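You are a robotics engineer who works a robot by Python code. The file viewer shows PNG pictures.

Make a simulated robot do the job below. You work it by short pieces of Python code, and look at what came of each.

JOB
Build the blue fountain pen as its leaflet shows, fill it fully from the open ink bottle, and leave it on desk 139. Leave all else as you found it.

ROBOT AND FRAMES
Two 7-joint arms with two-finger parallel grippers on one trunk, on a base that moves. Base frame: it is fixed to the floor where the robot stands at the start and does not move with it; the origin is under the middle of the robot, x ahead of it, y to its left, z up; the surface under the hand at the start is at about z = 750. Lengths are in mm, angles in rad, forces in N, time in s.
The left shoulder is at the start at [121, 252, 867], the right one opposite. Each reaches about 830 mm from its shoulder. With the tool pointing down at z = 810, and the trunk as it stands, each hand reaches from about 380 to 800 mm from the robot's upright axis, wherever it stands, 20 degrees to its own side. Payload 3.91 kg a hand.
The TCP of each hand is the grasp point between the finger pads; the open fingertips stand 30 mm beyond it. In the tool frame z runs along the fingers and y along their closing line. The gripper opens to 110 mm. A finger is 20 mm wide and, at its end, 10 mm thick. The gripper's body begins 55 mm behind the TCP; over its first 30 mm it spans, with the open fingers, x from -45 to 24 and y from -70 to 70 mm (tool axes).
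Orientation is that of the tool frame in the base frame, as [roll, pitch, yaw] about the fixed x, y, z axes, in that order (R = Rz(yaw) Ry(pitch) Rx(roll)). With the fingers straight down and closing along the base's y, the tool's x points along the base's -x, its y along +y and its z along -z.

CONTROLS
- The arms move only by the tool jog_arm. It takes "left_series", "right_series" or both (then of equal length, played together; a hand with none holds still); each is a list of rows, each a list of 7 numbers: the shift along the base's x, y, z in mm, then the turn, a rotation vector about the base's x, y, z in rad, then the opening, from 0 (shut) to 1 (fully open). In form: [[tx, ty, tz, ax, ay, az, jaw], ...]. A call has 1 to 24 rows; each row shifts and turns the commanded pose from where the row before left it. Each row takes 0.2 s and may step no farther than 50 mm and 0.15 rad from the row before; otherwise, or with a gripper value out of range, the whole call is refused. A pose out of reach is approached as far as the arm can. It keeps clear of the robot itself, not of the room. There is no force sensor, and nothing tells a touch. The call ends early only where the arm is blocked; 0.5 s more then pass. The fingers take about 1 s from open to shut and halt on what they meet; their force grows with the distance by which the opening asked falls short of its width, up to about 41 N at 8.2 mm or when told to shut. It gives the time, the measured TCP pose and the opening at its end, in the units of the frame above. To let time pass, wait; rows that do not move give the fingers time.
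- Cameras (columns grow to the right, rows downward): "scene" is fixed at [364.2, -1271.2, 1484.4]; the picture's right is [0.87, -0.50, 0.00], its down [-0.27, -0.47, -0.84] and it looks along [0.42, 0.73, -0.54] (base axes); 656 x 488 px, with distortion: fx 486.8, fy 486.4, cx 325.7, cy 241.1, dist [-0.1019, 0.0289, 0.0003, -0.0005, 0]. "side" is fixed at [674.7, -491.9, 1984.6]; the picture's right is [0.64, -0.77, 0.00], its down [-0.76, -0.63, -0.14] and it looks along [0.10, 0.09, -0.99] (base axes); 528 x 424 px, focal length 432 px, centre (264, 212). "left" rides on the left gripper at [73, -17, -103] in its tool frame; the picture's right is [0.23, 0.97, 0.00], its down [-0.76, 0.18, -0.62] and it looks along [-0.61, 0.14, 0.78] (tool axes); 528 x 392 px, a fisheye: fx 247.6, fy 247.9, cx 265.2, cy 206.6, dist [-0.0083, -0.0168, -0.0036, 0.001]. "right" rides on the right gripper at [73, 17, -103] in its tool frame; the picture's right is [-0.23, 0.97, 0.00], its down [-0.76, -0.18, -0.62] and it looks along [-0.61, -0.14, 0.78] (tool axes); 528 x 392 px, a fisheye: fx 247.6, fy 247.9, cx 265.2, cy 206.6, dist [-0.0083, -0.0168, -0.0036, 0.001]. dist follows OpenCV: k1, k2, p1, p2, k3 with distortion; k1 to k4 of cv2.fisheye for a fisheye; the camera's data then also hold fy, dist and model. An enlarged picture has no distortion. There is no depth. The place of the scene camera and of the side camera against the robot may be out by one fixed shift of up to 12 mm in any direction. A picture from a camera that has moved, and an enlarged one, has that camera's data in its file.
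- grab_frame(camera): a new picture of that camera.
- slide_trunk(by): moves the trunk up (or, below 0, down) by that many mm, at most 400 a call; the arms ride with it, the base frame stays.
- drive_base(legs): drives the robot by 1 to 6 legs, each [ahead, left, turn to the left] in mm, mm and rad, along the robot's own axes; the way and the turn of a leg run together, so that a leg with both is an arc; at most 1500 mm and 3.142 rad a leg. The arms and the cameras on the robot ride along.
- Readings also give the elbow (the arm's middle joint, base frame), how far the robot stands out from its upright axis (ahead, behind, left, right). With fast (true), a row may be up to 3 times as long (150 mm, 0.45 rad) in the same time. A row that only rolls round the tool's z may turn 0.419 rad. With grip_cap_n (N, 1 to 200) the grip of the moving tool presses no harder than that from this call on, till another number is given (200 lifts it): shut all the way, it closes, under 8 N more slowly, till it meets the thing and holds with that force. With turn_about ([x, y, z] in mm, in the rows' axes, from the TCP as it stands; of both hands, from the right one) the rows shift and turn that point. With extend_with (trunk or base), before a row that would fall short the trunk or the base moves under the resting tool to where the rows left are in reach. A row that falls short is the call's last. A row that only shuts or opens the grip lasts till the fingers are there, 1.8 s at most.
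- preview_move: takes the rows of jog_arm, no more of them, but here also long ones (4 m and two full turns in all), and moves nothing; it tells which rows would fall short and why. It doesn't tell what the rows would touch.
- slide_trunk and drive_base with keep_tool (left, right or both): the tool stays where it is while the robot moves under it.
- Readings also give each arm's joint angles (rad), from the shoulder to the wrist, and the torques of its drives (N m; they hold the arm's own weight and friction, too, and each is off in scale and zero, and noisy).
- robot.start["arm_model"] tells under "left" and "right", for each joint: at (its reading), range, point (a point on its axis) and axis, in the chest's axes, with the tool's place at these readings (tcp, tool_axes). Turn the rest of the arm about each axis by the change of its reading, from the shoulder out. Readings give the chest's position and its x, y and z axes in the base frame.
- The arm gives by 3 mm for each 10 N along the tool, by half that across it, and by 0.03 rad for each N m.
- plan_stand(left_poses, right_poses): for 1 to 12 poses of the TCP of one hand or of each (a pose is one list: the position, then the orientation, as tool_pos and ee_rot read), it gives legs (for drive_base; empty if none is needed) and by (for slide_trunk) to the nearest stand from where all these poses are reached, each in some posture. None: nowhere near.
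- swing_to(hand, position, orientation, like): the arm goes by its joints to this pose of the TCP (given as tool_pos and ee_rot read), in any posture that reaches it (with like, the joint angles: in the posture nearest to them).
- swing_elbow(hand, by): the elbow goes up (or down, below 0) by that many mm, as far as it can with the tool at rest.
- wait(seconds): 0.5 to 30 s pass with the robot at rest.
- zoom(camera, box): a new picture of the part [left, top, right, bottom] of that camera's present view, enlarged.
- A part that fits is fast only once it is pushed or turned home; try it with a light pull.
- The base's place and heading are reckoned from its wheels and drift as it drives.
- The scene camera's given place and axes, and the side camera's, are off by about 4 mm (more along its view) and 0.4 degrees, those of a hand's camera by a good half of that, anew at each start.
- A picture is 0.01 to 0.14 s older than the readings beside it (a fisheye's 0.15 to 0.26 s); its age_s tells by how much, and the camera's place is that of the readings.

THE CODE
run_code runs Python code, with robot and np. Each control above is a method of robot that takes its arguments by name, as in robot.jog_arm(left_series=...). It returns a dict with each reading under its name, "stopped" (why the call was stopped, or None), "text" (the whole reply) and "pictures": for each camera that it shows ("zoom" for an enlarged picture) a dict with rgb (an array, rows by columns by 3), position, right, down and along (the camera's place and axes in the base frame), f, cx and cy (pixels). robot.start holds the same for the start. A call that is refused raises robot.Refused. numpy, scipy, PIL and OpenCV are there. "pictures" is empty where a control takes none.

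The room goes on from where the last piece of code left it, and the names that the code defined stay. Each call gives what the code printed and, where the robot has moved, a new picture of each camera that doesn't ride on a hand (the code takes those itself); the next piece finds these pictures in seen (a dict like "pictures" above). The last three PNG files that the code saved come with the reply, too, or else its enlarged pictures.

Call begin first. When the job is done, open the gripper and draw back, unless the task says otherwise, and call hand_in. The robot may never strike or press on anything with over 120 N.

Request:
begin()

```text
The code runs in /workdir/runs/start0.
time: 0.0
left_tool_pos: [534.9, 103.3, 1018.2]
left_ee_rot: [-3.139, 0.0, -3.142]
left_width: 110.0
left_joint angles: [2.96, 0.323, -1.485, 1.239, 2.094, -2.011, 1.065]
left_joint torques: [17.26, -1.33, 5.83, -1.19, 0.16, 0.05, 0.01]
left_elbow: [381.2, 330.4, 1064.6]
right_tool_pos: [413.3, -277.2, 1055.9]
right_ee_rot: [3.141, 0.002, 3.141]
right_width: 110.0
right_joint angles: [0.606, 2.457, 0.803, 1.648, 2.545, -1.866, 0.682]
right_joint torques: [8.84, 7.74, 4.01, -5.27, 0.13, 0.03, 0.01]
right_elbow: [184.6, -443.2, 1131.9]
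trunk travel left (down, up): [-133.0, 381.0]
robot x, y, heading: [-0.1, 0.1, 0.001]
stands out: [585.0, 323.0, 400.0, 527.0]
chest position: [107.2, -0.3, 880.8]
chest axes: [[0.7316, 0.0, -0.6817], [0.0, 1.0, 0.0], [0.6817, 0.0, 0.7316]]
at 0 s; pictures: scene, side
```

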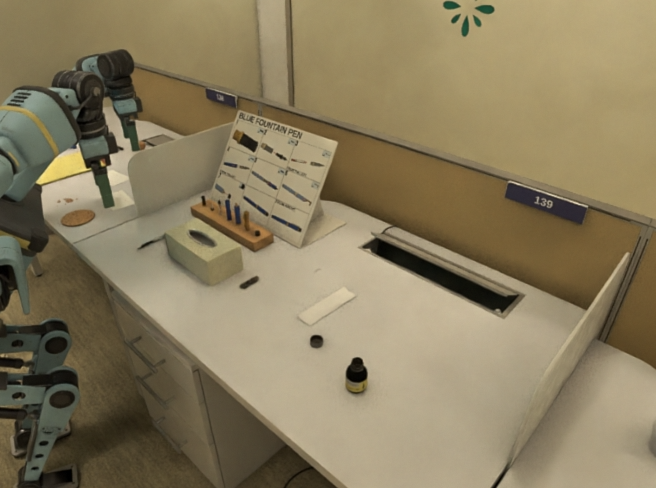

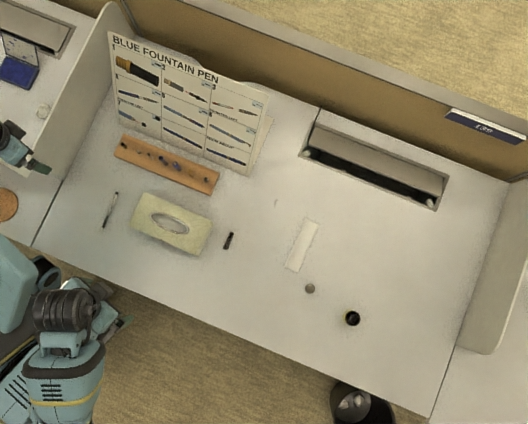

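```python
from PIL import Image
def save(p,name,scale=1):
    im=Image.fromarray(p['rgb'])
    if scale!=1: im=im.resize((int(im.width*scale),int(im.height*scale)),Image.LANCZOS)
    im.save(name)
r=robot.zoom(camera='scene',box=[200,100,350,255]); save(r['pictures']['zoom'],'a.png'); print(r['text'])
r=robot.zoom(camera='side',box=[95,25,285,205]); save(r['pictures']['zoom'],'b.png')
r=robot.zoom(camera='scene',box=[180,175,290,260]); save(r['pictures']['zoom'],'c.png')
print(r['pictures']['zoom'].keys(), r['pictures']['zoom']['rgb'].shape)
print(robot.start.keys())
print(robot.start['arm_model'])
```

```text
3.11 times; it has an f, cx and cy of its own
dict_keys(['position', 'right', 'down', 'along', 'f', 'cx', 'cy', 'age_s', 'rgb']) (489, 656, 3)
dict_keys(['stopped', 'text', 'time', 'left_tool_pos', 'left_ee_rot', 'left_width', 'left_joint angles', 'left_joint torques', 'left_elbow', 'right_tool_pos', 'right_ee_rot', 'right_width', 'right_joint angles', 'right_joint torques', 'right_elbow', 'trunk travel left (down, up)', 'robot x, y, heading', 'stands out', 'chest position', 'chest axes', 'pictures', 'arm_model'])
{'left': {'at': [2.96008, 0.32236, -1.48458, 1.24006, 2.09492, -2.0101, 1.06448], 'range': [[-1.15192, 2.96706], [-0.40143, 2.56563], [-2.56563, 2.56563], [0.03491, 2.51327], [-2.86234, 2.86234], [-2.00713, 2.00713], [-3.00197, 3.00197]], 'point': [[20.0, 182.0, 0.0], [20.0, 252.0, 0.0], [37.1, 283.6, 93.1], [76.2, 329.1, 320.2], [84.2, 269.5, 403.6], [90.3, 104.3, 531.3], [127.8, 104.2, 491.1]], 'axis': [[0.0, -1.0, 0.0], [-0.9836, 0.0, 0.1806], [-0.1713, -0.3168, -0.9329], [0.9848, -0.0817, -0.1531], [-0.0294, 0.7909, -0.6113], [-0.641, -0.4842, -0.5956], [-0.6817, 0.0024, 0.7316]], 'slides': [False, False, False, False, False, False, False], 'tcp': [219.9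, 103.9, 392.3], 'tool_axes': [[-0.7316, 0.0009, -0.6817], [0.0023, 1.0, -0.0012], [0.6817, -0.0024, -0.7316]]}, 'right': {'at': [0.60615, 2.4583, 0.8032, 1.64689, 2.54486, -1.86523, 0.68312], 'range': [[-1.15192, 2.96706], [-0.40143, 2.56563], [-2.56563, 2.56563], [0.03491, 2.51327], [-2.86234, 2.86234], [-2.00713, 2.00713], [-3.00197, 3.00197]], 'point': [[20.0, -182.0, 0.0], [20.0, -252.0, 0.0], [-24.1, -315.0, 63.6], [-117.7, -445.4, 235.2], [-96.3, -403.6, 326.6], [-24.3, -277.3, 476.7], [13.2, -277.4, 436.5]], 'axis': [[0.0, -1.0, 0.0], [-0.8218, 0.0, -0.5697], [-0.4418, -0.6314, 0.6373], [-0.8412, 0.5385, -0.0496], [0.3445, 0.6044, 0.7184], [0.4615, -0.7754, 0.431], [0.6824, -0.0002, -0.731]], 'slides': [False, False, False, False, False, False, False], 'tcp': [105.3, -277.4, 337.8], 'tool_axes': [[-0.731, -0.0002, -0.6824], [-0.0001, 1.0, -0.0003], [0.6824, -0.0002, -0.731]]}}
at 0 s; pictures: a.png, b.png, c.png
```

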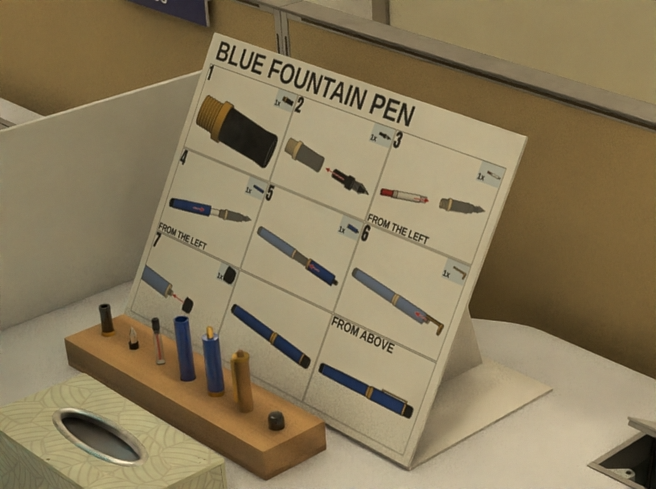

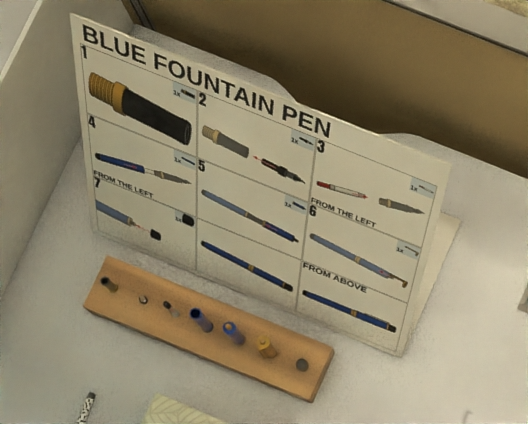

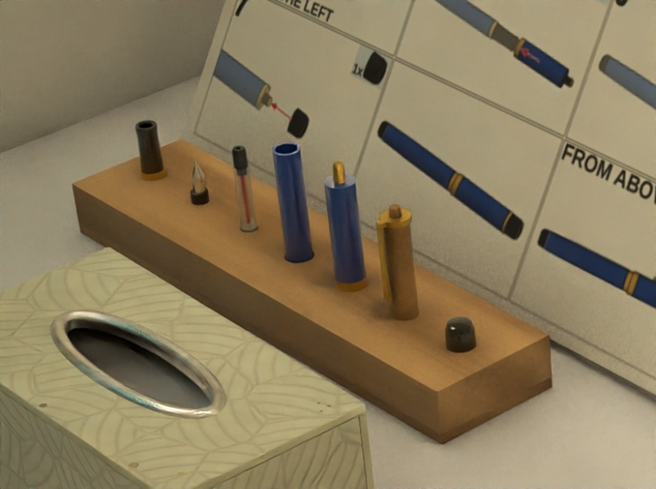

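```python
r=robot.zoom(camera='scene',box=[225,120,285,175]); save(r['pictures']['zoom'],'a.png',1.5); print(r['text'])
r=robot.zoom(camera='scene',box=[265,130,335,190]); save(r['pictures']['zoom'],'b.png',1.5)
r=robot.zoom(camera='scene',box=[210,155,285,215]); save(r['pictures']['zoom'],'c.png',1.5)
```

```text
8.71 times; it has an f, cx and cy of its own
at 0 s; pictures: a.png, b.png, c.png
```

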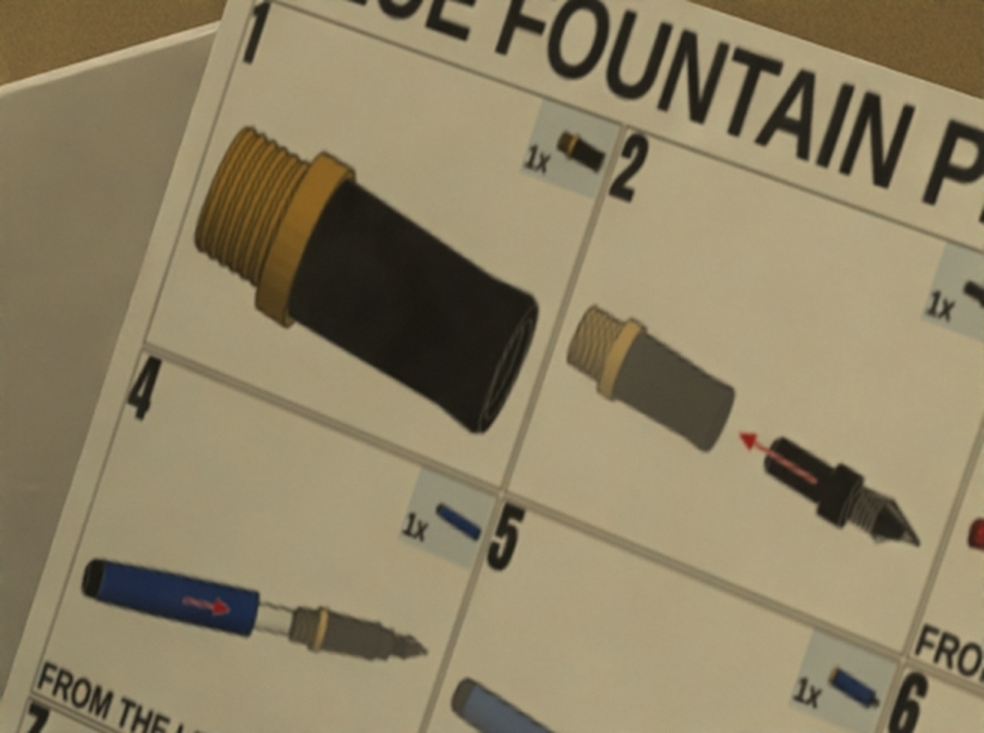

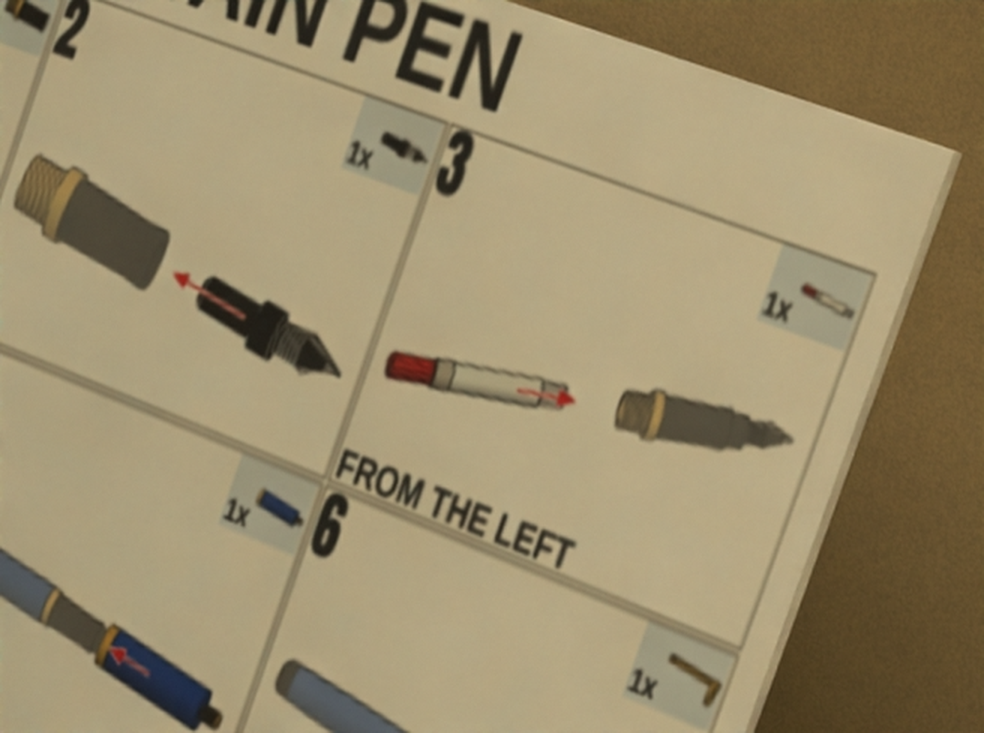

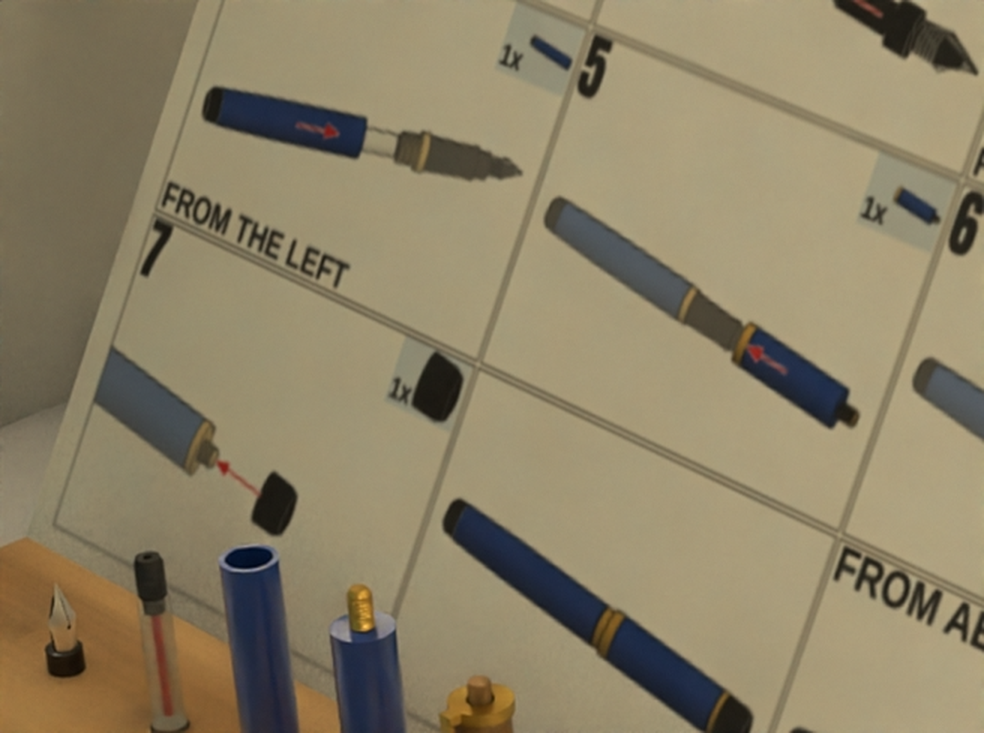

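```python
r=robot.zoom(camera='scene',box=[250,170,330,245]); save(r['pictures']['zoom'],'a.png',1.5); print(r['text'])
r=robot.zoom(camera='scene',box=[280,275,400,405]); save(r['pictures']['zoom'],'b.png',1.5)
r=robot.zoom(camera='scene',box=[130,200,280,300]); save(r['pictures']['zoom'],'c.png',1.5)
```

```text
6.48 times; it has an f, cx and cy of its own
at 0 s; pictures: a.png, b.png, c.png
```

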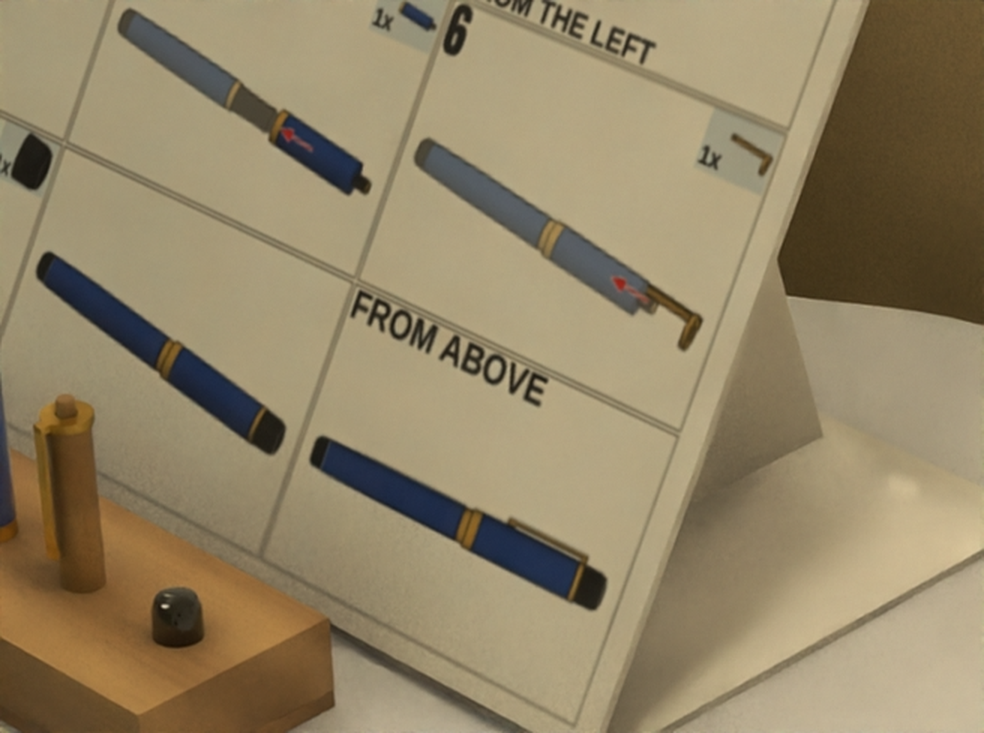

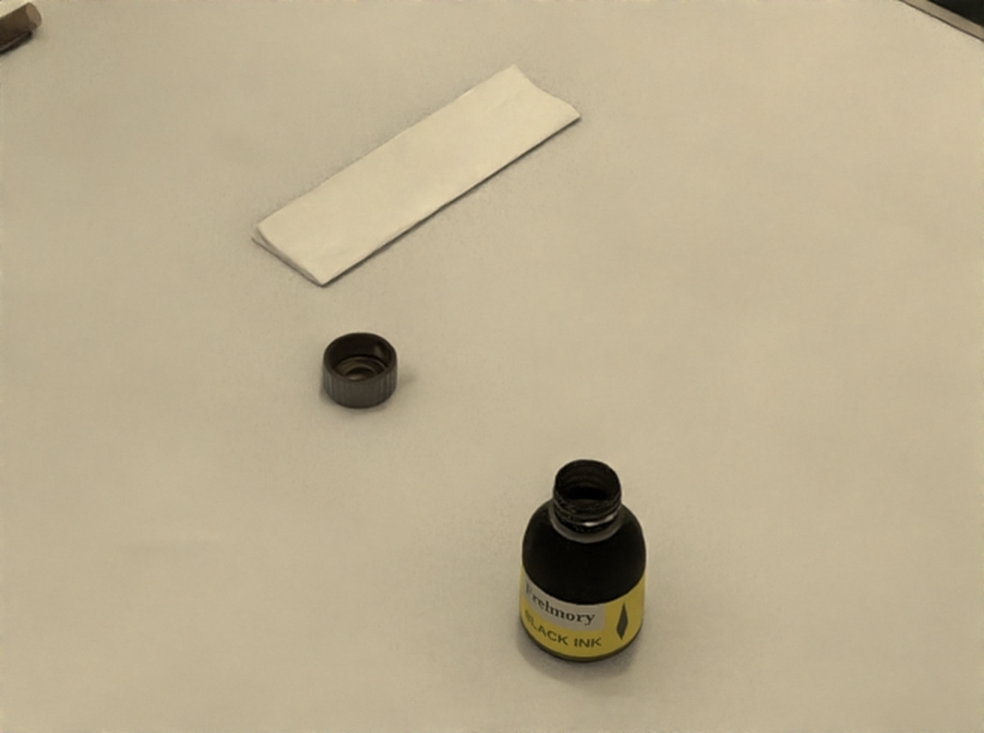

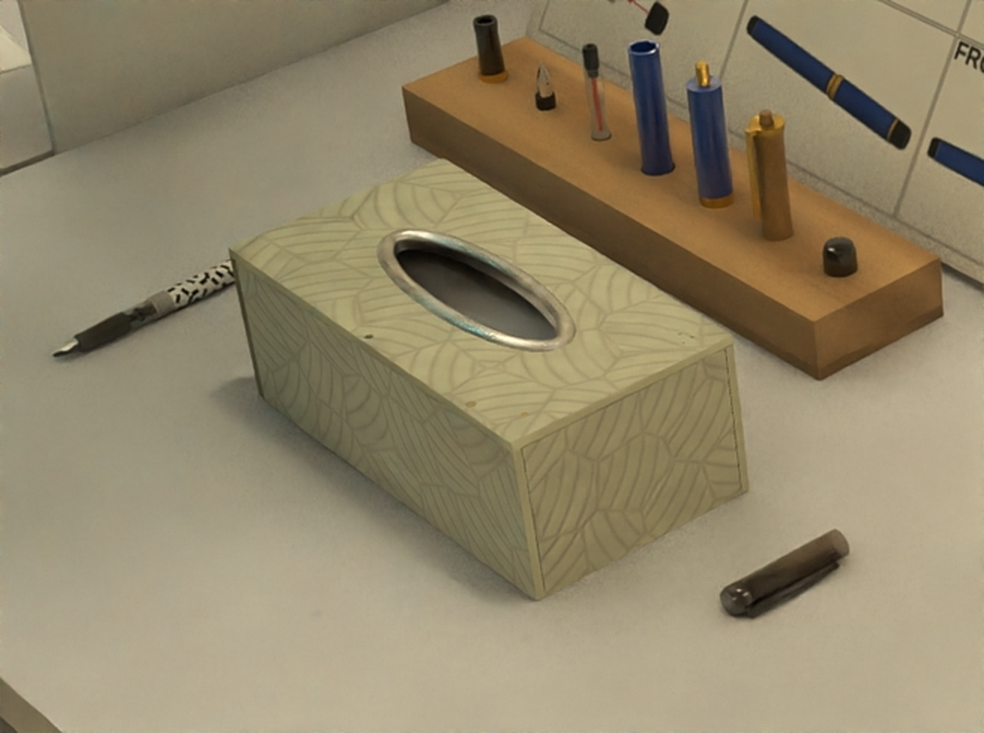

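```python
import cv2
from scipy.spatial.transform import Rotation as Rot
np.set_printoptions(precision=2,suppress=True,linewidth=160)
def ray(p,u,v):
    fx=p['f']; fy=p.get('fy',fx)
    if p.get('dist') is not None:
        K=np.array([[fx,0,p['cx']],[0,fy,p['cy']],[0,0,1.]])
        pts=np.array([[[u,v]]],float)
        if 'fish' in str(p.get('model','')):
            x,y=cv2.fisheye.undistortPoints(pts,K,np.array(p['dist'],float))[0,0]
        else:
            x,y=cv2.undistortPoints(pts,K,np.array(p['dist'],float))[0,0]
    else:
        x=(u-p['cx'])/fx; y=(v-p['cy'])/fy
    d=x*np.array(p['right'])+y*np.array(p['down'])+np.array(p['along'])
    return np.array(p['position'],float), d/np.linalg.norm(d)
def proj(p,X):
    X=np.atleast_2d(np.array(X,float))-np.array(p['position'])
    M=np.array([p['right'],p['down'],p['along']])
    c=X@np.linalg.inv(M)
    fx=p['f']; fy=p.get('fy',fx)
    K=np.array([[fx,0,p['cx']],[0,fy,p['cy']],[0,0,1.]])
    if p.get('dist') is not None:
        if 'fish' in str(p.get('model','')):
            o=cv2.fisheye.projectPoints(c[None],np.zeros(3),np.zeros(3),K,np.array(p['dist'],float))[0].reshape(-1,2)
        else:
            o=cv2.projectPoints(c,np.zeros(3),np.zeros(3),K,np.array(p['dist'],float))[0].reshape(-1,2)
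    else:
        o=np.c_[c[:,0]/c[:,2]*fx+p['cx'],c[:,1]/c[:,2]*fy+p['cy']]
    return o
def onz(p,u,v,z):
    o,d=ray(p,u,v); return o+d*(z-o[2])/d[2]
def tri(rays):
    A=np.zeros((3,3));b=np.zeros(3)
    for o,d in rays:
        P=np.eye(3)-np.outer(d,d);A+=P;b+=P@o
    X=np.linalg.solve(A,b)
    return X,[round(float(np.linalg.norm(np.cross(X-o,d))),2) for o,d in rays]
S=robot.start['pictures']['scene'];D=robot.start['pictures']['side']
print({k:v for k,v in S.items() if k!='rgb'});print({k:v for k,v in D.items() if k!='rgb'})
for n,a,b in [('bottle top',(357,361),(353,318)),('bcap',(316,339),(310,288)),('finial',(257,233),(207,180)),('barrel top',(228,201),(165,160)),('section top',(203,196),(123,143)),('tissue c',(311,325),(297,273)),('leaflet TL',(238,110),(108,31)),('leaflet TR',(338,142),(270,92)),('desk FR',(496,487),(430,417)),('desk FL',(72,244),(31,247))]:
    print(n,tri([ray(S,*a),ray(D,*b)]), onz(D,*b,750))
```

```text
{'position': array([  364.2, -1271.2,  1484.4]), 'right': array([ 0.87, -0.5 ,  0.  ]), 'down': array([-0.27, -0.47, -0.84]), 'along': array([ 0.42,  0.73, -0.54]), 'f': 486.8, 'cx': 325.7, 'cy': 241.1, 'fy': 486.4, 'dist': array([-0.1 ,  0.03,  0.  , -0.  ,  0.  ]), 'model': 'radial', 'age_s': 0.077}
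{'position': array([ 674.7, -491.9, 1984.6]), 'right': array([ 0.64, -0.77,  0.  ]), 'down': array([-0.76, -0.63, -0.14]), 'along': array([ 0.1 ,  0.09, -0.99]), 'f': 432.3, 'cx': 264.0, 'cy': 212.0, 'age_s': 0.091}
bottle top (array([ 728.84, -751.48,  815.91]), [0.17, 0.17]) [ 732.05 -766.2   750.  ]
bcap (array([ 717.3 , -619.29,  766.85]), [2.5, 2.5]) [ 720.21 -622.1   750.  ]
finial (array([ 764.58, -205.11,  790.29]), [4.13, 4.13]) [ 771.6  -196.96  750.  ]
barrel top (array([728.98, -95.28, 847.57]), [5.05, 5.05]) [738.79 -63.14 750.  ]
section top (array([693.63,  39.7 , 811.98]), [4.15, 4.15]) [698.77  66.29 750.  ]
tissue c (array([ 729.75, -567.36,  758.67]), [0.7, 0.7]) [ 729.49 -567.6   750.  ]
leaflet TL (array([ 872.97,  161.75, 1014.89]), [4.41, 4.41]) [932.36 338.27 750.  ]
leaflet TR (array([1000.29, -236.03, 1016.81]), [4.98, 4.98]) [1096.01 -168.05  750.  ]
desk FR (array([  692.66, -1059.9 ,   873.78]), [43.81, 43.81]) [  657.93 -1087.95   750.  ]
desk FL (array([302.62,  63.85, 751.48]), [2.22, 2.22]) [304.46  63.86 750.  ]
at 0 s; pictures: none, as the robot has not moved
```

```python
def show(r):
    for k in ['time','stopped','left_tool_pos','left_ee_rot','left_width','left_joint angles','left_elbow','right_tool_pos','right_ee_rot','right_width','right_joint angles','right_elbow','trunk travel left (down, up)','robot x, y, heading','stands out','chest position','chest axes']:
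        if k in r: print(k,r[k])
r=robot.slide_trunk(by=200); show(r); print(r['text'][:300])
L=robot.grab_frame(camera='left');save(L['pictures']['left'],'a.png',1.5); print({k:v for k,v in L['pictures']['left'].items() if k!='rgb'}); print(L.keys())
Rr=robot.grab_frame(camera='right');save(Rr['pictures']['right'],'b.png',1.5)
```

```text
time 3.0
stopped None
left_tool_pos [534.8, 104.3, 1217.2]
left_ee_rot [-3.138, -0.002, 3.14]
left_width 110.0
left_joint angles [2.751, 0.232, -1.553, 1.011, 2.039, -2.012, 0.89]
left_elbow [342.6, 298.8, 1263.7]
right_tool_pos [414.5, -278.2, 1255.2]
right_ee_rot [3.141, 0.0, 3.141]
right_width 110.0
right_joint angles [0.328, 2.543, 0.749, 1.515, 2.531, -1.827, 0.579]
right_elbow [162.2, -422.2, 1341.3]
trunk travel left (down, up) [-333.0, 181.0]
robot x, y, heading [-0.1, 0.1, 0.001]
stands out [588.0, 310.0, 368.0, 504.0]
chest position [60.2, -0.2, 1079.4]
chest axes [[0.8499, 0.0, -0.5269], [0.0, 1.0, 0.0], [0.5269, 0.0, 0.8499]]
time: 3.0
left_tool_pos: [534.8, 104.3, 1217.2]
left_ee_rot: [-3.138, -0.002, 3.14]
left_width: 110.0
left_joint angles: [2.751, 0.232, -1.553, 1.011, 2.039, -2.012, 0.89]
left_joint torques: [18.71, -1.64, 6.35, -1.59, 0.07, -0.1, -0.11]
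left_elbow: [342.6, 298.8, 1263.7]
right_tool_pos: [414.5, -2
{'position': array([ 463.2,   89. , 1321.6]), 'right': array([-0.23,  0.97, -0.  ]), 'down': array([0.76, 0.18, 0.62]), 'along': array([ 0.6 ,  0.14, -0.78]), 'f': 247.6, 'cx': 265.2, 'cy': 206.6, 'fy': 247.9, 'dist': array([-0.01, -0.02, -0.  ,  0.  ]), 'model': 'fisheye', 'age_s': 0.157}
dict_keys(['stopped', 'text', 'taken', 'pictures'])
at 3 s; pictures: scene, side, a.png, b.png
```

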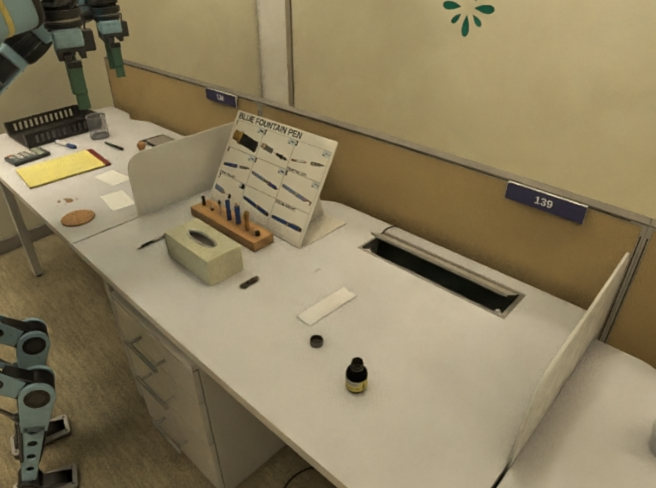

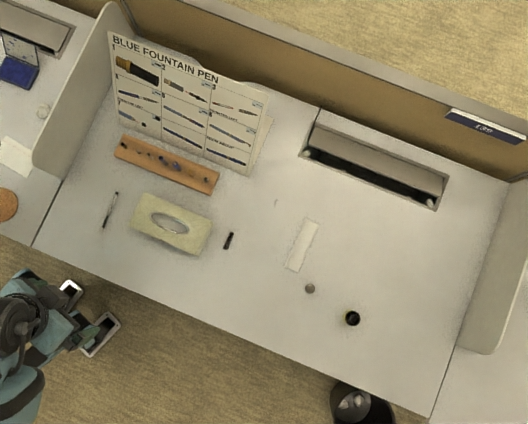

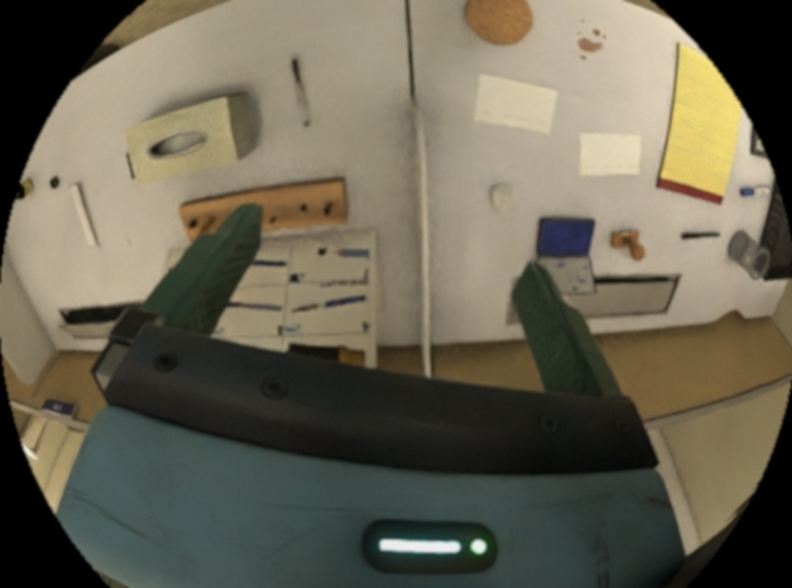

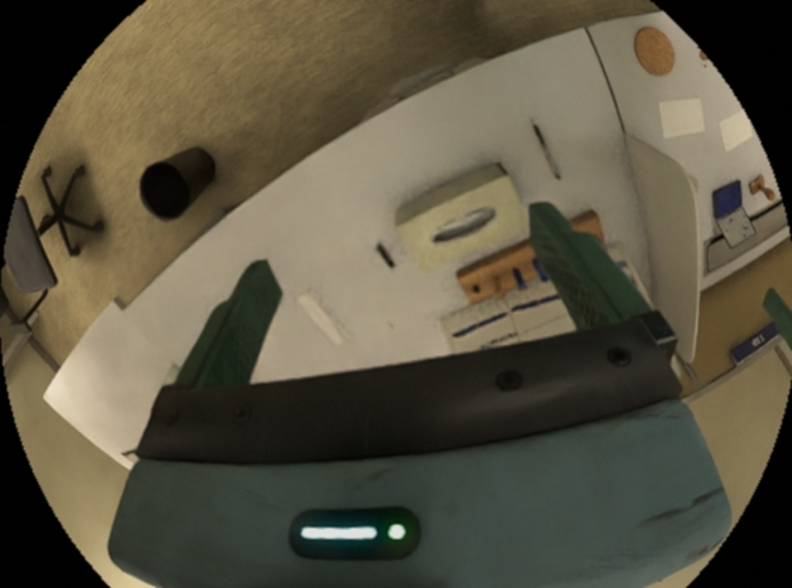

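```python
H=0.298
U=np.array([np.cos(H),np.sin(H),0]);V=np.array([-np.sin(H),np.cos(H),0]);Z=np.array([0,0,1.])
def uv(X): X=np.array(X,float); return np.array([X@U,X@V,X[2]])
def xy(u,v,z): return u*U+v*V+z*Z
D2=seen['side'];S2=seen['scene']
print('foot',uv(onz(D2,120,322,30)),uv(onz(D2,82,287,30)),uv(onz(D2,90,358,30)))
Rp=Rr['pictures']['right']
print('bin',uv(tri([ray(D2,362,412),ray(Rp,163/1.5,190/1.5)])[0]), uv(onz(D2,352,400,0)), uv(onz(Rp,200/1.5,165/1.5,0)))
print('chair',uv(onz(Rp,60/1.5,215/1.5,80)),uv(onz(Rp,100/1.5,225/1.5,30)))
for n,a,b in [('tb1',(166,235),(144,192)),('tb2',(208,265),(130,222)),('tb3',(241,247),(213,219)),('div',(130,160),(33,160)),('rack1',(192,209),(114,151)),('rack2',(255,245),(212,190)),('rack3',(273,235),(220,174))]:
    print(n,uv(tri([ray(S2,*a),ray(D2,*b)])[0]),tri([ray(S2,*a),ray(D2,*b)])[1])
AM=robot.start['arm_model']
def fk_chest(h,q):
    m=AM[h];R=np.eye(3);t=np.zeros(3);pts=[];axs=[]
    for i in range(7):
        a=np.array(m['axis'][i]);a=a/np.linalg.norm(a);p=np.array(m['point'][i])
        pts.append(R@p+t);axs.append(R@a)
        Ri=Rot.from_rotvec(a*(q[i]-m['at'][i])).as_matrix()
        t=t+R@(p-Ri@p);R=R@Ri
    return R@np.array(m['tcp'])+t, R@np.array(m['tool_axes']).T, np.array(pts), np.array(axs)
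def fk(h,q,st):
    C=np.array(st['chest axes']).T;c=np.array(st['chest position'])
    p,R,pts,axs=fk_chest(h,q);return C@p+c,C@R,pts@C.T+c,axs@C.T
st=r
for h in ['left','right']:
    p,R,pts,axs=fk(h,st[h+'_joint angles'],st);print(p,st[h+'_tool_pos'],Rot.from_matrix(R).as_euler('xyz'));print(pts)
```

```text
foot [  52.04 -166.13   30.  ] [125.58  54.84  30.  ] [-136.85 -109.89   30.  ]
bin [  142.15 -1209.91   281.99] [  129.97 -1237.37     0.  ] [  134.88 -1209.44     0.  ]
chair [ -286.13 -2053.82    80.  ] [  -45.74 -1891.26    30.  ]
tb1 [ 538.25 -244.75  772.78] [43.91, 43.91]
tb2 [ 523.22 -278.77  696.86] [54.33, 54.33]
tb3 [ 571.72 -483.46  820.66] [6.3, 6.3]
div [531.67 -30.67 936.31] [3.11, 3.11]
rack1 [ 650.19 -131.28  764.22] [4.16, 4.16]
rack2 [ 649.89 -439.29  769.89] [7.21, 7.21]
rack3 [ 703.24 -446.47  780.01] [2.88, 2.88]
[ 536.43  103.88 1216.64] [534.8, 104.3, 1217.2] [-3.14 -0.    3.14]
[[  77.2   181.8  1068.86]
 [  77.2   251.8  1068.86]
 [ 155.95  274.73 1125.7 ]
 [ 345.08  299.15 1262.82]
 [ 418.19  251.39 1317.1 ]
 [ 536.85  104.66 1406.68]
 [ 536.74  104.46 1351.71]]
[ 415.79 -277.68 1254.71] [414.5, -278.2, 1255.2] [ 3.14 -0.   -3.14]
[[  77.2  -182.2  1068.86]
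 [  77.2  -252.2  1068.86]
 [  95.74 -308.43 1149.19]
 [ 163.06 -422.88 1343.05]
 [ 246.82 -388.58 1391.69]
 [ 415.88 -277.78 1444.68]
 [ 415.84 -277.82 1389.71]]
at 3 s; pictures: none, as the robot has not moved
```

```python
def ony(p,u,v,y):
    o,d=ray(p,u,v); return o+d*(y-o[1])/d[1]
def onu(p,a,b,u):
    o,d=ray(p,a,b); return o+d*(u-o@U)/(d@U)
r1=robot.zoom(camera='scene',box=[0,250,240,488]); save(r1['pictures']['zoom'],'a.png')
r2=robot.zoom(camera='side',box=[0,230,200,424]); save(r2['pictures']['zoom'],'b.png')
print(ony(S,78,385,-130),ony(S2,55,395,-130),ony(S2,78,478,-130),ony(S2,47,340,130))
print(uv(onu(S2,135,345,300)),uv(onz(S2,200,488,0)))
```

```text
[ 202.91 -130.    412.52] [ 137.73 -130.    405.52] [  91.15 -130.     21.99] [133.43 130.   400.27]
[ 300.   -322.55  565.59] [ 317.18 -449.41    0.  ]
at 3 s; pictures: a.png, b.png
```

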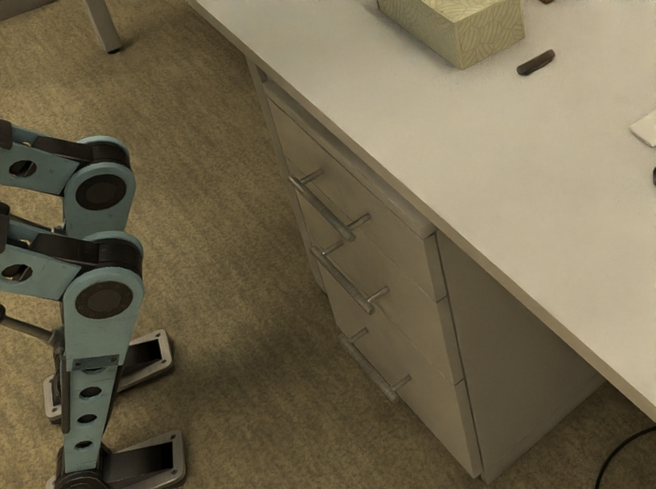

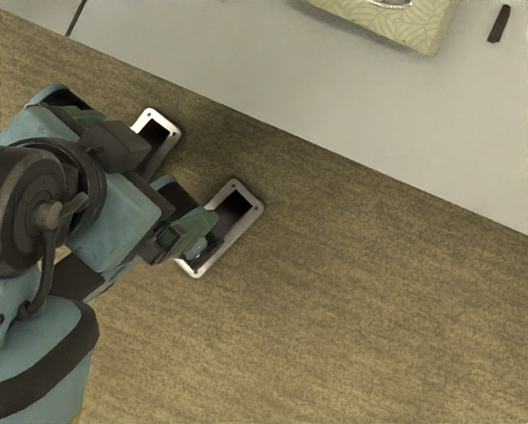

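```python
r=robot.drive_base(legs=[[0,0,0.298],[0,-340,0],[70,0,0]]); show(r)
```

```text
time 10.2
stopped stopped in leg 3: the robot was blocked; the commanded pose is now the measured one
left_tool_pos [632.1, -46.1, 1218.7]
left_ee_rot [-3.138, -0.002, -2.842]
left_width 110.0
left_joint angles [2.752, 0.23, -1.553, 1.009, 2.037, -2.012, 0.89]
left_elbow [387.4, 80.6, 1261.4]
right_tool_pos [628.2, -445.0, 1257.1]
right_ee_rot [-3.141, 0.002, -2.838]
right_width 110.0
right_joint angles [0.33, 2.543, 0.749, 1.515, 2.531, -1.827, 0.579]
right_elbow [430.4, -661.6, 1342.2]
trunk travel left (down, up) [-333.0, 181.0]
robot x, y, heading [149.6, -304.5, 0.3]
stands out [588.0, 310.0, 367.0, 504.0]
chest position [208.3, -286.0, 1079.9]
chest axes [[0.8115, 0.2523, -0.527], [-0.2969, 0.9549, 0.0], [0.5032, 0.1565, 0.8499]]
at 10 s; pictures: scene, side
```

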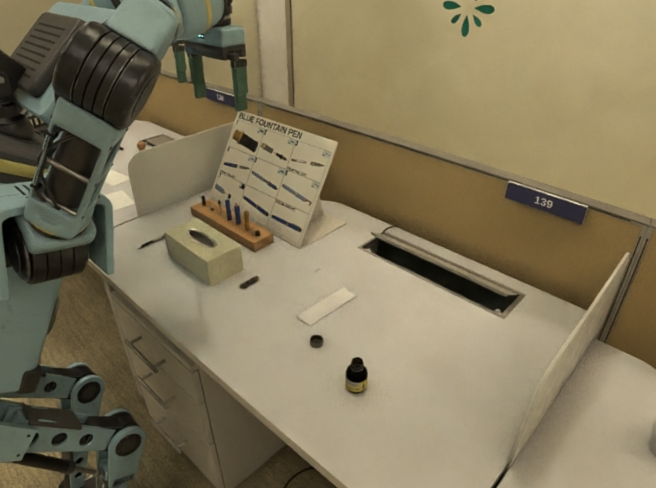

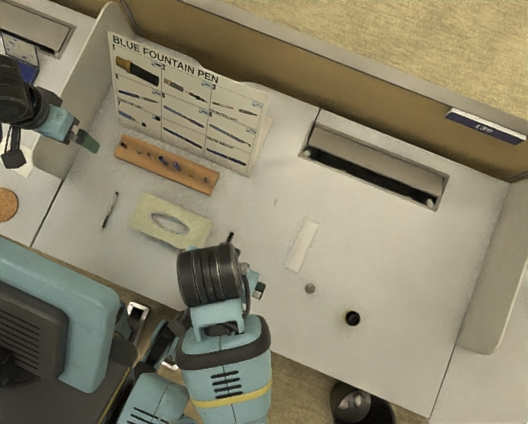

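```python
print(r['text'][:400])
r1=robot.zoom(camera='scene',box=[0,140,240,330]); save(r1['pictures']['zoom'],'a.png',1.3)
r2=robot.zoom(camera='scene',box=[0,300,240,488]); save(r2['pictures']['zoom'],'b.png',1.3)
Rr=robot.grab_frame(camera='right');save(Rr['pictures']['right'],'c.png',1.5)
```

```text
time: 10.2
left_tool_pos: [632.1, -46.1, 1218.7]
left_ee_rot: [-3.138, -0.002, -2.842]
left_width: 110.0
left_joint angles: [2.752, 0.23, -1.553, 1.009, 2.037, -2.012, 0.89]
left_joint torques: [18.42, -1.13, 5.97, -0.59, 0.14, -0.06, 0.03]
left_elbow: [387.4, 80.6, 1261.4]
right_tool_pos: [628.2, -445.0, 1257.1]
right_ee_rot: [-3.141, 0.002, -2.838]
right_width: 110.0
right_joint angles: [0.33, 2
at 10 s; pictures: a.png, b.png, c.png
```

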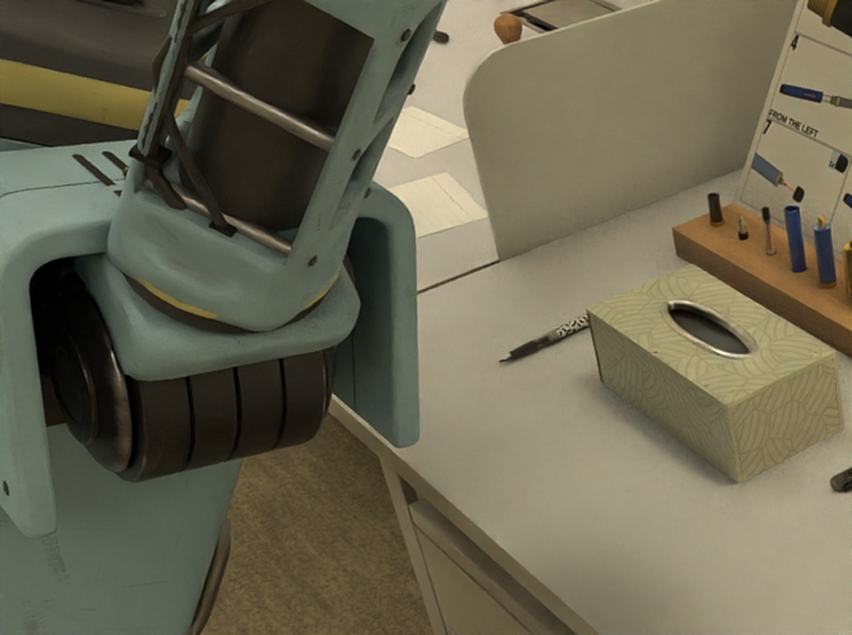

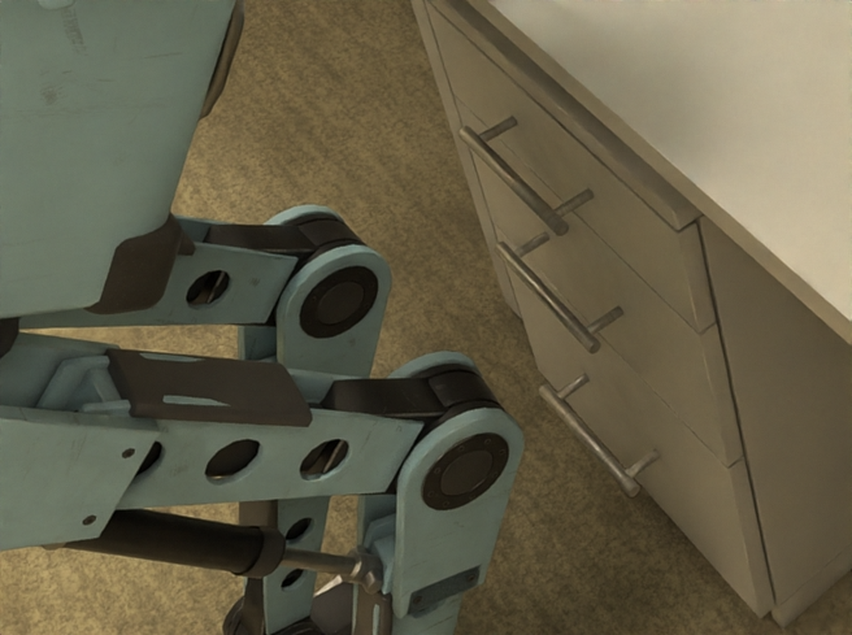

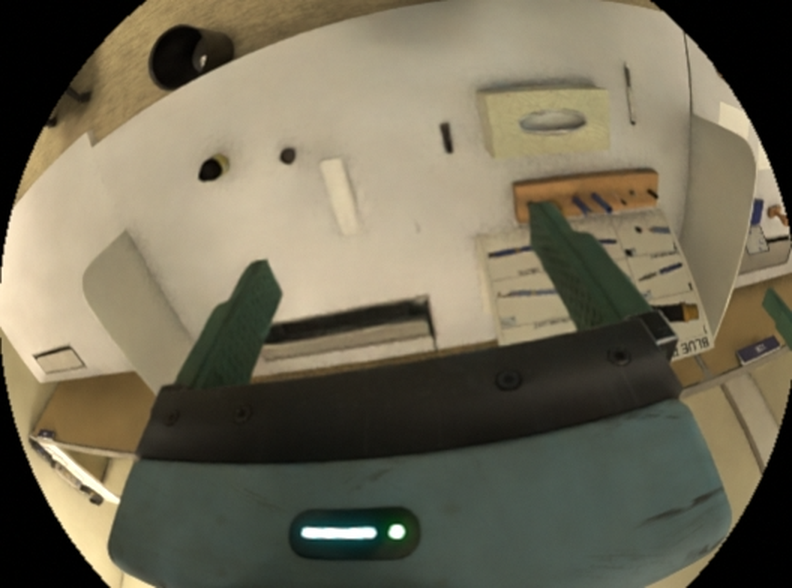

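```python
def onv(p,a,b,v):
    o,d=ray(p,a,b); return o+d*(v-o@V)/(d@V)
p=r2['pictures']['zoom']
c=uv(onz(p,780/1.3,630/1.3,0));print('corner',c)
print('face top',uv(onv(p,700/1.3,222/1.3,c[1])))
for a,b,a2,b2 in [(590,195,560,215),(618,310,590,328),(655,455,628,475)]:
    f=uv(onu(p,a/1.3,b/1.3,c[0]-15)); print(f, uv(onv(p,a2/1.3,b2/1.3,f[1])))
print('knee',uv(onv(p,525/1.3,435/1.3,-335-140)), uv(onv(p,390/1.3,280/1.3,-335+100)))
print(uv([149.6,-304.5,0]))
r=robot.drive_base(legs=[[-20,0,0]]); show(r)
```

```text
corner [ 361.44 -526.9     0.  ]
face top [ 364.96 -526.9   574.99]
[ 346.44 -374.36  508.61] [ 317.58 -374.36  507.02]
[ 346.44 -370.81  357.45] [ 317.94 -370.81  358.53]
[ 346.44 -369.81  140.86] [ 315.97 -369.81  141.41]
knee [ 209.11 -475.    417.62] [ 209.28 -235.    406.58]
[  53.6 -335.     0. ]
time 11.4
stopped None
left_tool_pos [611.3, -51.9, 1219.5]
left_ee_rot [-3.138, 0.0, -2.842]
left_width 110.0
left_joint angles [2.752, 0.23, -1.553, 1.009, 2.037, -2.012, 0.89]
left_elbow [374.2, 78.5, 1263.8]
right_tool_pos [608.1, -451.3, 1257.1]
right_ee_rot [-3.141, 0.004, -2.838]
right_width 110.0
right_joint angles [0.33, 2.543, 0.749, 1.513, 2.531, -1.827, 0.579]
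right_elbow [410.3, -663.8, 1344.4]
trunk travel left (down, up) [-333.0, 181.0]
robot x, y, heading [134.5, -308.8, 0.301]
stands out [586.0, 311.0, 367.0, 504.0]
chest position [188.2, -292.0, 1080.6]
chest axes [[0.8124, 0.2524, -0.5256], [-0.2967, 0.955, 0.0], [0.5019, 0.1559, 0.8507]]
at 11 s; pictures: scene, side
```

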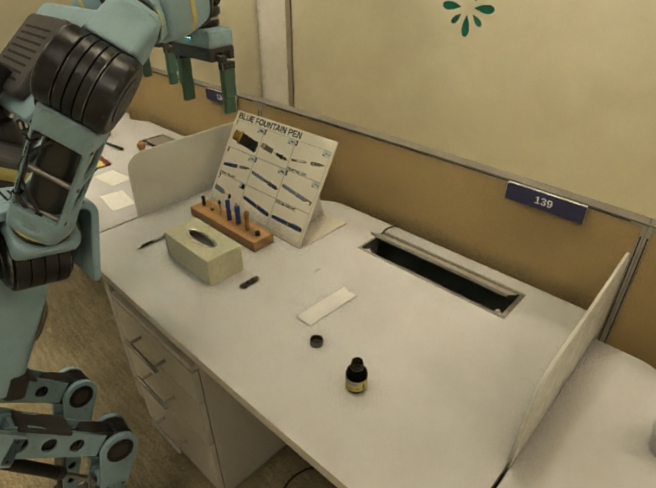

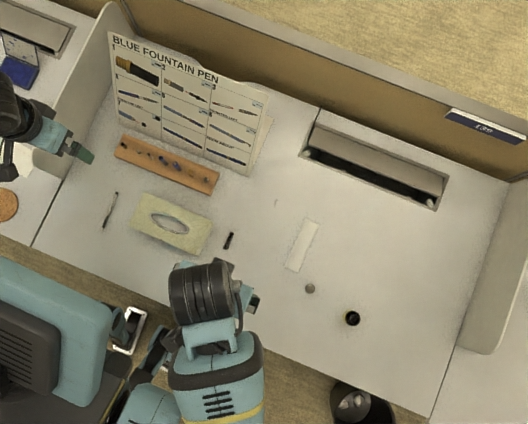

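```python
from scipy.optimize import least_squares
st=r
LIM=np.array(AM['left']['range'])
def Rtool(zdir,xdir):
    z=np.array(zdir,float);z/=np.linalg.norm(z);x=np.array(xdir,float);x=x-z*(x@z);x/=np.linalg.norm(x)
    return np.c_[x,np.cross(z,x),z]
def ik(h,P,R,q0,st_=None,w=0.02):
    s=st_ or st
    mid=LIM.mean(1);half=(LIM[:,1]-LIM[:,0])/2
    def f(q):
        p,Rq,_,_=fk(h,q,s)
        return np.r_[(p-P)/10,Rot.from_matrix(Rq@R.T).as_rotvec()*20,w*((q-mid)/half)**3*5]
    o=least_squares(f,np.clip(q0,LIM[:,0]+1e-3,LIM[:,1]-1e-3),bounds=(LIM[:,0],LIM[:,1]),max_nfev=60)
    p,Rq,pts,_=fk(h,o.x,s)
    return o.x,np.linalg.norm(p-P),np.linalg.norm(Rot.from_matrix(Rq@R.T).as_rotvec()),pts
def iks(h,P,R,n=8,st_=None,pr=True):
    rng=np.random.default_rng(0);out=[]
    for i in range(n):
        q0=np.array(st[h+'_joint angles']) if i==0 else rng.uniform(LIM[:,0],LIM[:,1])
        q,e,a,pts=ik(h,P,R,q0,st_)
        if not any(np.abs(q-o[0]).max()<0.3 for o in out): out.append((q,e,a,pts))
    out.sort(key=lambda o:(round(o[1]+100*o[2]),-np.minimum(o[0]-LIM[:,0],LIM[:,1]-o[0]).min()))
    if pr:
        for q,e,a,pts in out[:4]: print('  ',q,'err %.1f %.3f'%(e,a),'elbow',uv(pts[3]).round())
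    return out
import time
t=time.time()
for h in ['left','right']:
  for nm,P,R in [('down sec',xy(672,-166,820),Rtool(-Z,-U)),('down sec90',xy(672,-166,820),Rtool(-Z,-V if h=='right' else V)),('down fin',xy(672,-421,820),Rtool(-Z,-U)),('horiz',xy(672,-305,850),Rtool(U,Z))]:
    print(h,nm);iks(h,P,R,n=5)
print(time.time()-t)
```

```text
left down sec
   [ 2.02  0.4  -1.58  1.14  1.51 -1.49  0.75] err 0.0 0.000 elbow [ 427.   20. 1038.]
   [ 2.41 -0.4   2.57  0.98 -2.35 -1.15 -0.24] err 14.5 0.069 elbow [ 418. -196. 1134.]
   [ 2.03 -0.09 -2.57  0.03 -0.5   1.62  3.  ] err 41.0 0.307 elbow [ 437. -127. 1014.]
   [-0.7   2.57  0.7   1.36 -0.5   0.72  3.  ] err 55.2 0.571 elbow [ 392.   84. 1139.]
left down sec90
   [ 2.14  0.38 -1.81  1.14 -1.45  1.37  2.31] err 0.0 0.000 elbow [ 430.   16. 1069.]
   [ 2.02  0.4  -1.58  1.14  1.51 -1.49 -0.83] err 0.0 0.000 elbow [ 427.   20. 1038.]
   [ 2.41 -0.4   2.57  0.98 -2.35 -1.15 -1.81] err 14.5 0.069 elbow [ 418. -196. 1134.]
   [-1.13  2.57  1.57  1.4  -1.67  1.36  2.4 ] err 28.3 0.131 elbow [ 403.   75. 1037.]
left down fin
   [ 2.02 -0.4  -1.57  0.29  1.5  -1.45  0.69] err 8.8 0.042 elbow [ 404. -239. 1038.]
   [ 2.03 -0.4   2.57  0.03 -2.35 -1.43  0.35] err 53.1 0.247 elbow [ 419. -196. 1014.]
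   [-0.96  2.57  1.05  1.6  -0.44  0.29  3.  ] err 146.5 0.987 elbow [ 403.   78. 1072.]
left horiz
   [ 1.05  0.08 -0.85  1.62  2.24  0.94  1.2 ] err 0.0 0.000 elbow [285. -76. 785.]
   [ 1.27  0.23 -1.16  1.62  2.38  1.15  1.42] err 0.0 0.000 elbow [337. -33. 829.]
   [-1.15  2.57  1.19  1.92  2.82  1.14  1.95] err 67.4 0.278 elbow [ 400.   77. 1020.]
   [ 1.68 -0.4   2.57  0.49 -2.66  1.31 -3.  ] err 115.2 0.533 elbow [ 381. -196.  912.]
right down sec
   [ 2.01 -0.4  -1.57  0.46  1.47 -1.33  0.87] err 35.8 0.165 elbow [ 404. -428. 1036.]
   [ 2.01 -0.4   2.57  0.03 -2.19 -1.35  0.31] err 97.2 0.424 elbow [ 419. -470. 1008.]
   [-1.15  2.57  1.51  1.8   1.34 -0.78  1.27] err 209.0 0.687 elbow [ 405. -742. 1029.]
   [-1.04  2.57  1.14  1.67 -0.42  0.18  3.  ] err 195.3 1.084 elbow [ 406. -744. 1050.]
right down sec90
   [ 2.01 -0.4  -1.57  0.46 -1.68  1.33  2.44] err 35.8 0.165 elbow [ 404. -428. 1036.]
   [ 2.01 -0.4   2.57  0.03 -2.19 -1.35 -1.26] err 97.2 0.425 elbow [ 419. -470. 1008.]
   [-1.15  2.57  1.51  1.8   1.34 -0.78 -0.3 ] err 209.0 0.687 elbow [ 405. -742. 1029.]
   [-1.15  2.57  1.51  1.79 -1.8   0.78  2.84] err 209.0 0.687 elbow [ 405. -742. 1029.]
right down fin
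   [ 2.17  0.19 -1.88  1.03  1.76 -1.34  0.81] err 0.0 0.000 elbow [ 445. -619. 1075.]
   [ 2.23 -0.4   2.57  0.51 -2.47 -1.38  0.1 ] err 25.9 0.123 elbow [ 425. -470. 1079.]
   [-1.14  2.57  1.57  1.54  1.44 -1.24  0.98] err 59.4 0.266 elbow [ 406. -742. 1033.]
   [-0.76  2.57  0.79  1.45 -0.47  0.58  3.  ] err 74.5 0.709 elbow [ 399. -749. 1124.]
right horiz
   [ 1.13 -0.02 -0.96  1.48  2.19  1.02  1.28] err 0.0 0.000 elbow [ 307. -554.  800.]
   [ 0.94 -0.2  -0.66  1.47 -1.13 -0.78 -2.05] err 0.0 0.000 elbow [ 254. -500.  780.]
   [-1.15  2.57  1.23  1.93 -0.3  -1.05 -1.23] err 100.2 0.388 elbow [ 403. -743. 1021.]
   [-1.15  2.57  1.23  1.93  2.84  1.05  1.91] err 100.2 0.388 elbow [ 403. -743. 1021.]
9.155369997024536
at 11 s; pictures: none, as the robot has not moved
```

```python
def meas(h,s=None):
    s=s or st
    return np.array(s[h+'_tool_pos'],float),Rot.from_euler('xyz',s[h+'_ee_rot']).as_matrix()
CMD={h:list(meas(h)) for h in ['left','right']}
JAW={'left':1.0,'right':1.0}
def upd(r,resync=()):
    global st
    st=r
    for h in resync: CMD[h]=list(meas(h))
    if r.get('stopped'):
        print('STOPPED:',r['stopped'])
    return r
def brief(h):
    P,R=meas(h)
    print(h,'uvz',uv(P).round(1),'cmd',uv(CMD[h][0]).round(1),'roterr',np.round(Rot.from_matrix(R@CMD[h][1].T).as_rotvec(),3).tolist(),'w',st[h+'_width'],'q',st[h+'_joint angles'],'t',st['time'])
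def mkrows(P0,R0,P1,R1,jaw,step=30,rstep=0.12,n=None):
    dP=P1-P0;rv=Rot.from_matrix(R1@R0.T).as_rotvec()
    if n is None: n=max(1,int(np.ceil(max(np.linalg.norm(dP)/step,np.linalg.norm(rv)/rstep)-1e-9)))
    return [list(map(float,np.r_[dP/n,rv/n,jaw]))]*n
def applyrows(h,rows):
    for w in rows:
        CMD[h][0]=CMD[h][0]+np.array(w[:3]);CMD[h][1]=Rot.from_rotvec(w[3:6]).as_matrix()@CMD[h][1];JAW[h]=w[6]
def play(left=None,right=None,**kw):
    n=len(left or right)
    for i in range(0,n,24):
        a={}
        if left: a['left_series']=left[i:i+24]
        if right: a['right_series']=right[i:i+24]
        r=robot.jog_arm(**a,**kw);upd(r)
        if left: applyrows('left',left[i:i+24])
        if right: applyrows('right',right[i:i+24])
        if r['stopped']:
            for h,x in (('left',left),('right',right)):
                if x: CMD[h]=list(meas(h))
            return False
    return True
def goto(h,P=None,R=None,jaw=None,step=30,rstep=0.12,q=True,**kw):
    P0,R0=CMD[h]
    rows=mkrows(P0,R0,P0 if P is None else np.array(P,float),R0 if R is None else R,JAW[h] if jaw is None else jaw,step,rstep)
    ok=play(**{h:rows},**kw)
    if q: brief(h)
    return ok
def rel(h,du=0,dv=0,dz=0,**kw): return goto(h,CMD[h][0]+xy(du,dv,dz),**kw)
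def grip(h,w,cap=None,extra=0):
    kw={} if cap is None else {'grip_cap_n':cap}
    ok=play(**{h:[[0,0,0,0,0,0,float(w/110)]]*(1+extra)},**kw);print(h,'width',st[h+'_width']);return ok
def pv(h,P,R):
    P0,R0=CMD[h]
    r=robot.preview_move(**{h+'_series':mkrows(P0,R0,np.array(P,float),R,JAW[h],step=200,rstep=0.5)});print(r['text'])
def cam(c,name=None,scale=1.5):
    p=robot.grab_frame(camera=c)['pictures'][c]
    if name: save(p,name,scale)
    return p
def zm(c,box,name=None,scale=1.0):
    p=robot.zoom(camera=c,box=[int(round(b)) for b in box])['pictures']['zoom']
    if name: save(p,name,scale)
    return p
def zat(c,X,half,name=None,scale=1.0,base=None):
    p=base or cam(c)
    u,v=proj(p,X)[0];Hh,W=p['rgb'].shape[:2];hw=half;hh=half*Hh/W
    u=np.clip(u,hw,W-hw);v=np.clip(v,hh,Hh-hh)
    return zm(c,[u-hw,v-hh,u+hw,v+hh],name,scale)
def tilt(a): # tool pointing down, tilted forward by a, camera on the near side
    return Rtool(-Z*np.cos(a)+U*np.sin(a),-U*np.cos(a)-Z*np.sin(a))
pv('left',xy(620,-240,980),tilt(0.3))
goto('left',xy(620,-240,980),tilt(0.3))
p=cam('left','a.png')
pz=zat('left',xy(672,-240,810),70,'b.png',1.6)
```

```text
every row is in reach
left uvz [ 622.3 -238.8  978. ] cmd [ 620. -240.  980.] roterr [0.001, -0.001, 0.001] w 110.0 q [2.436, 0.421, -1.731, 1.599, 1.578, -1.414, 1.176] t 13.6
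at 14 s; pictures: scene, side, a.png, b.png
```

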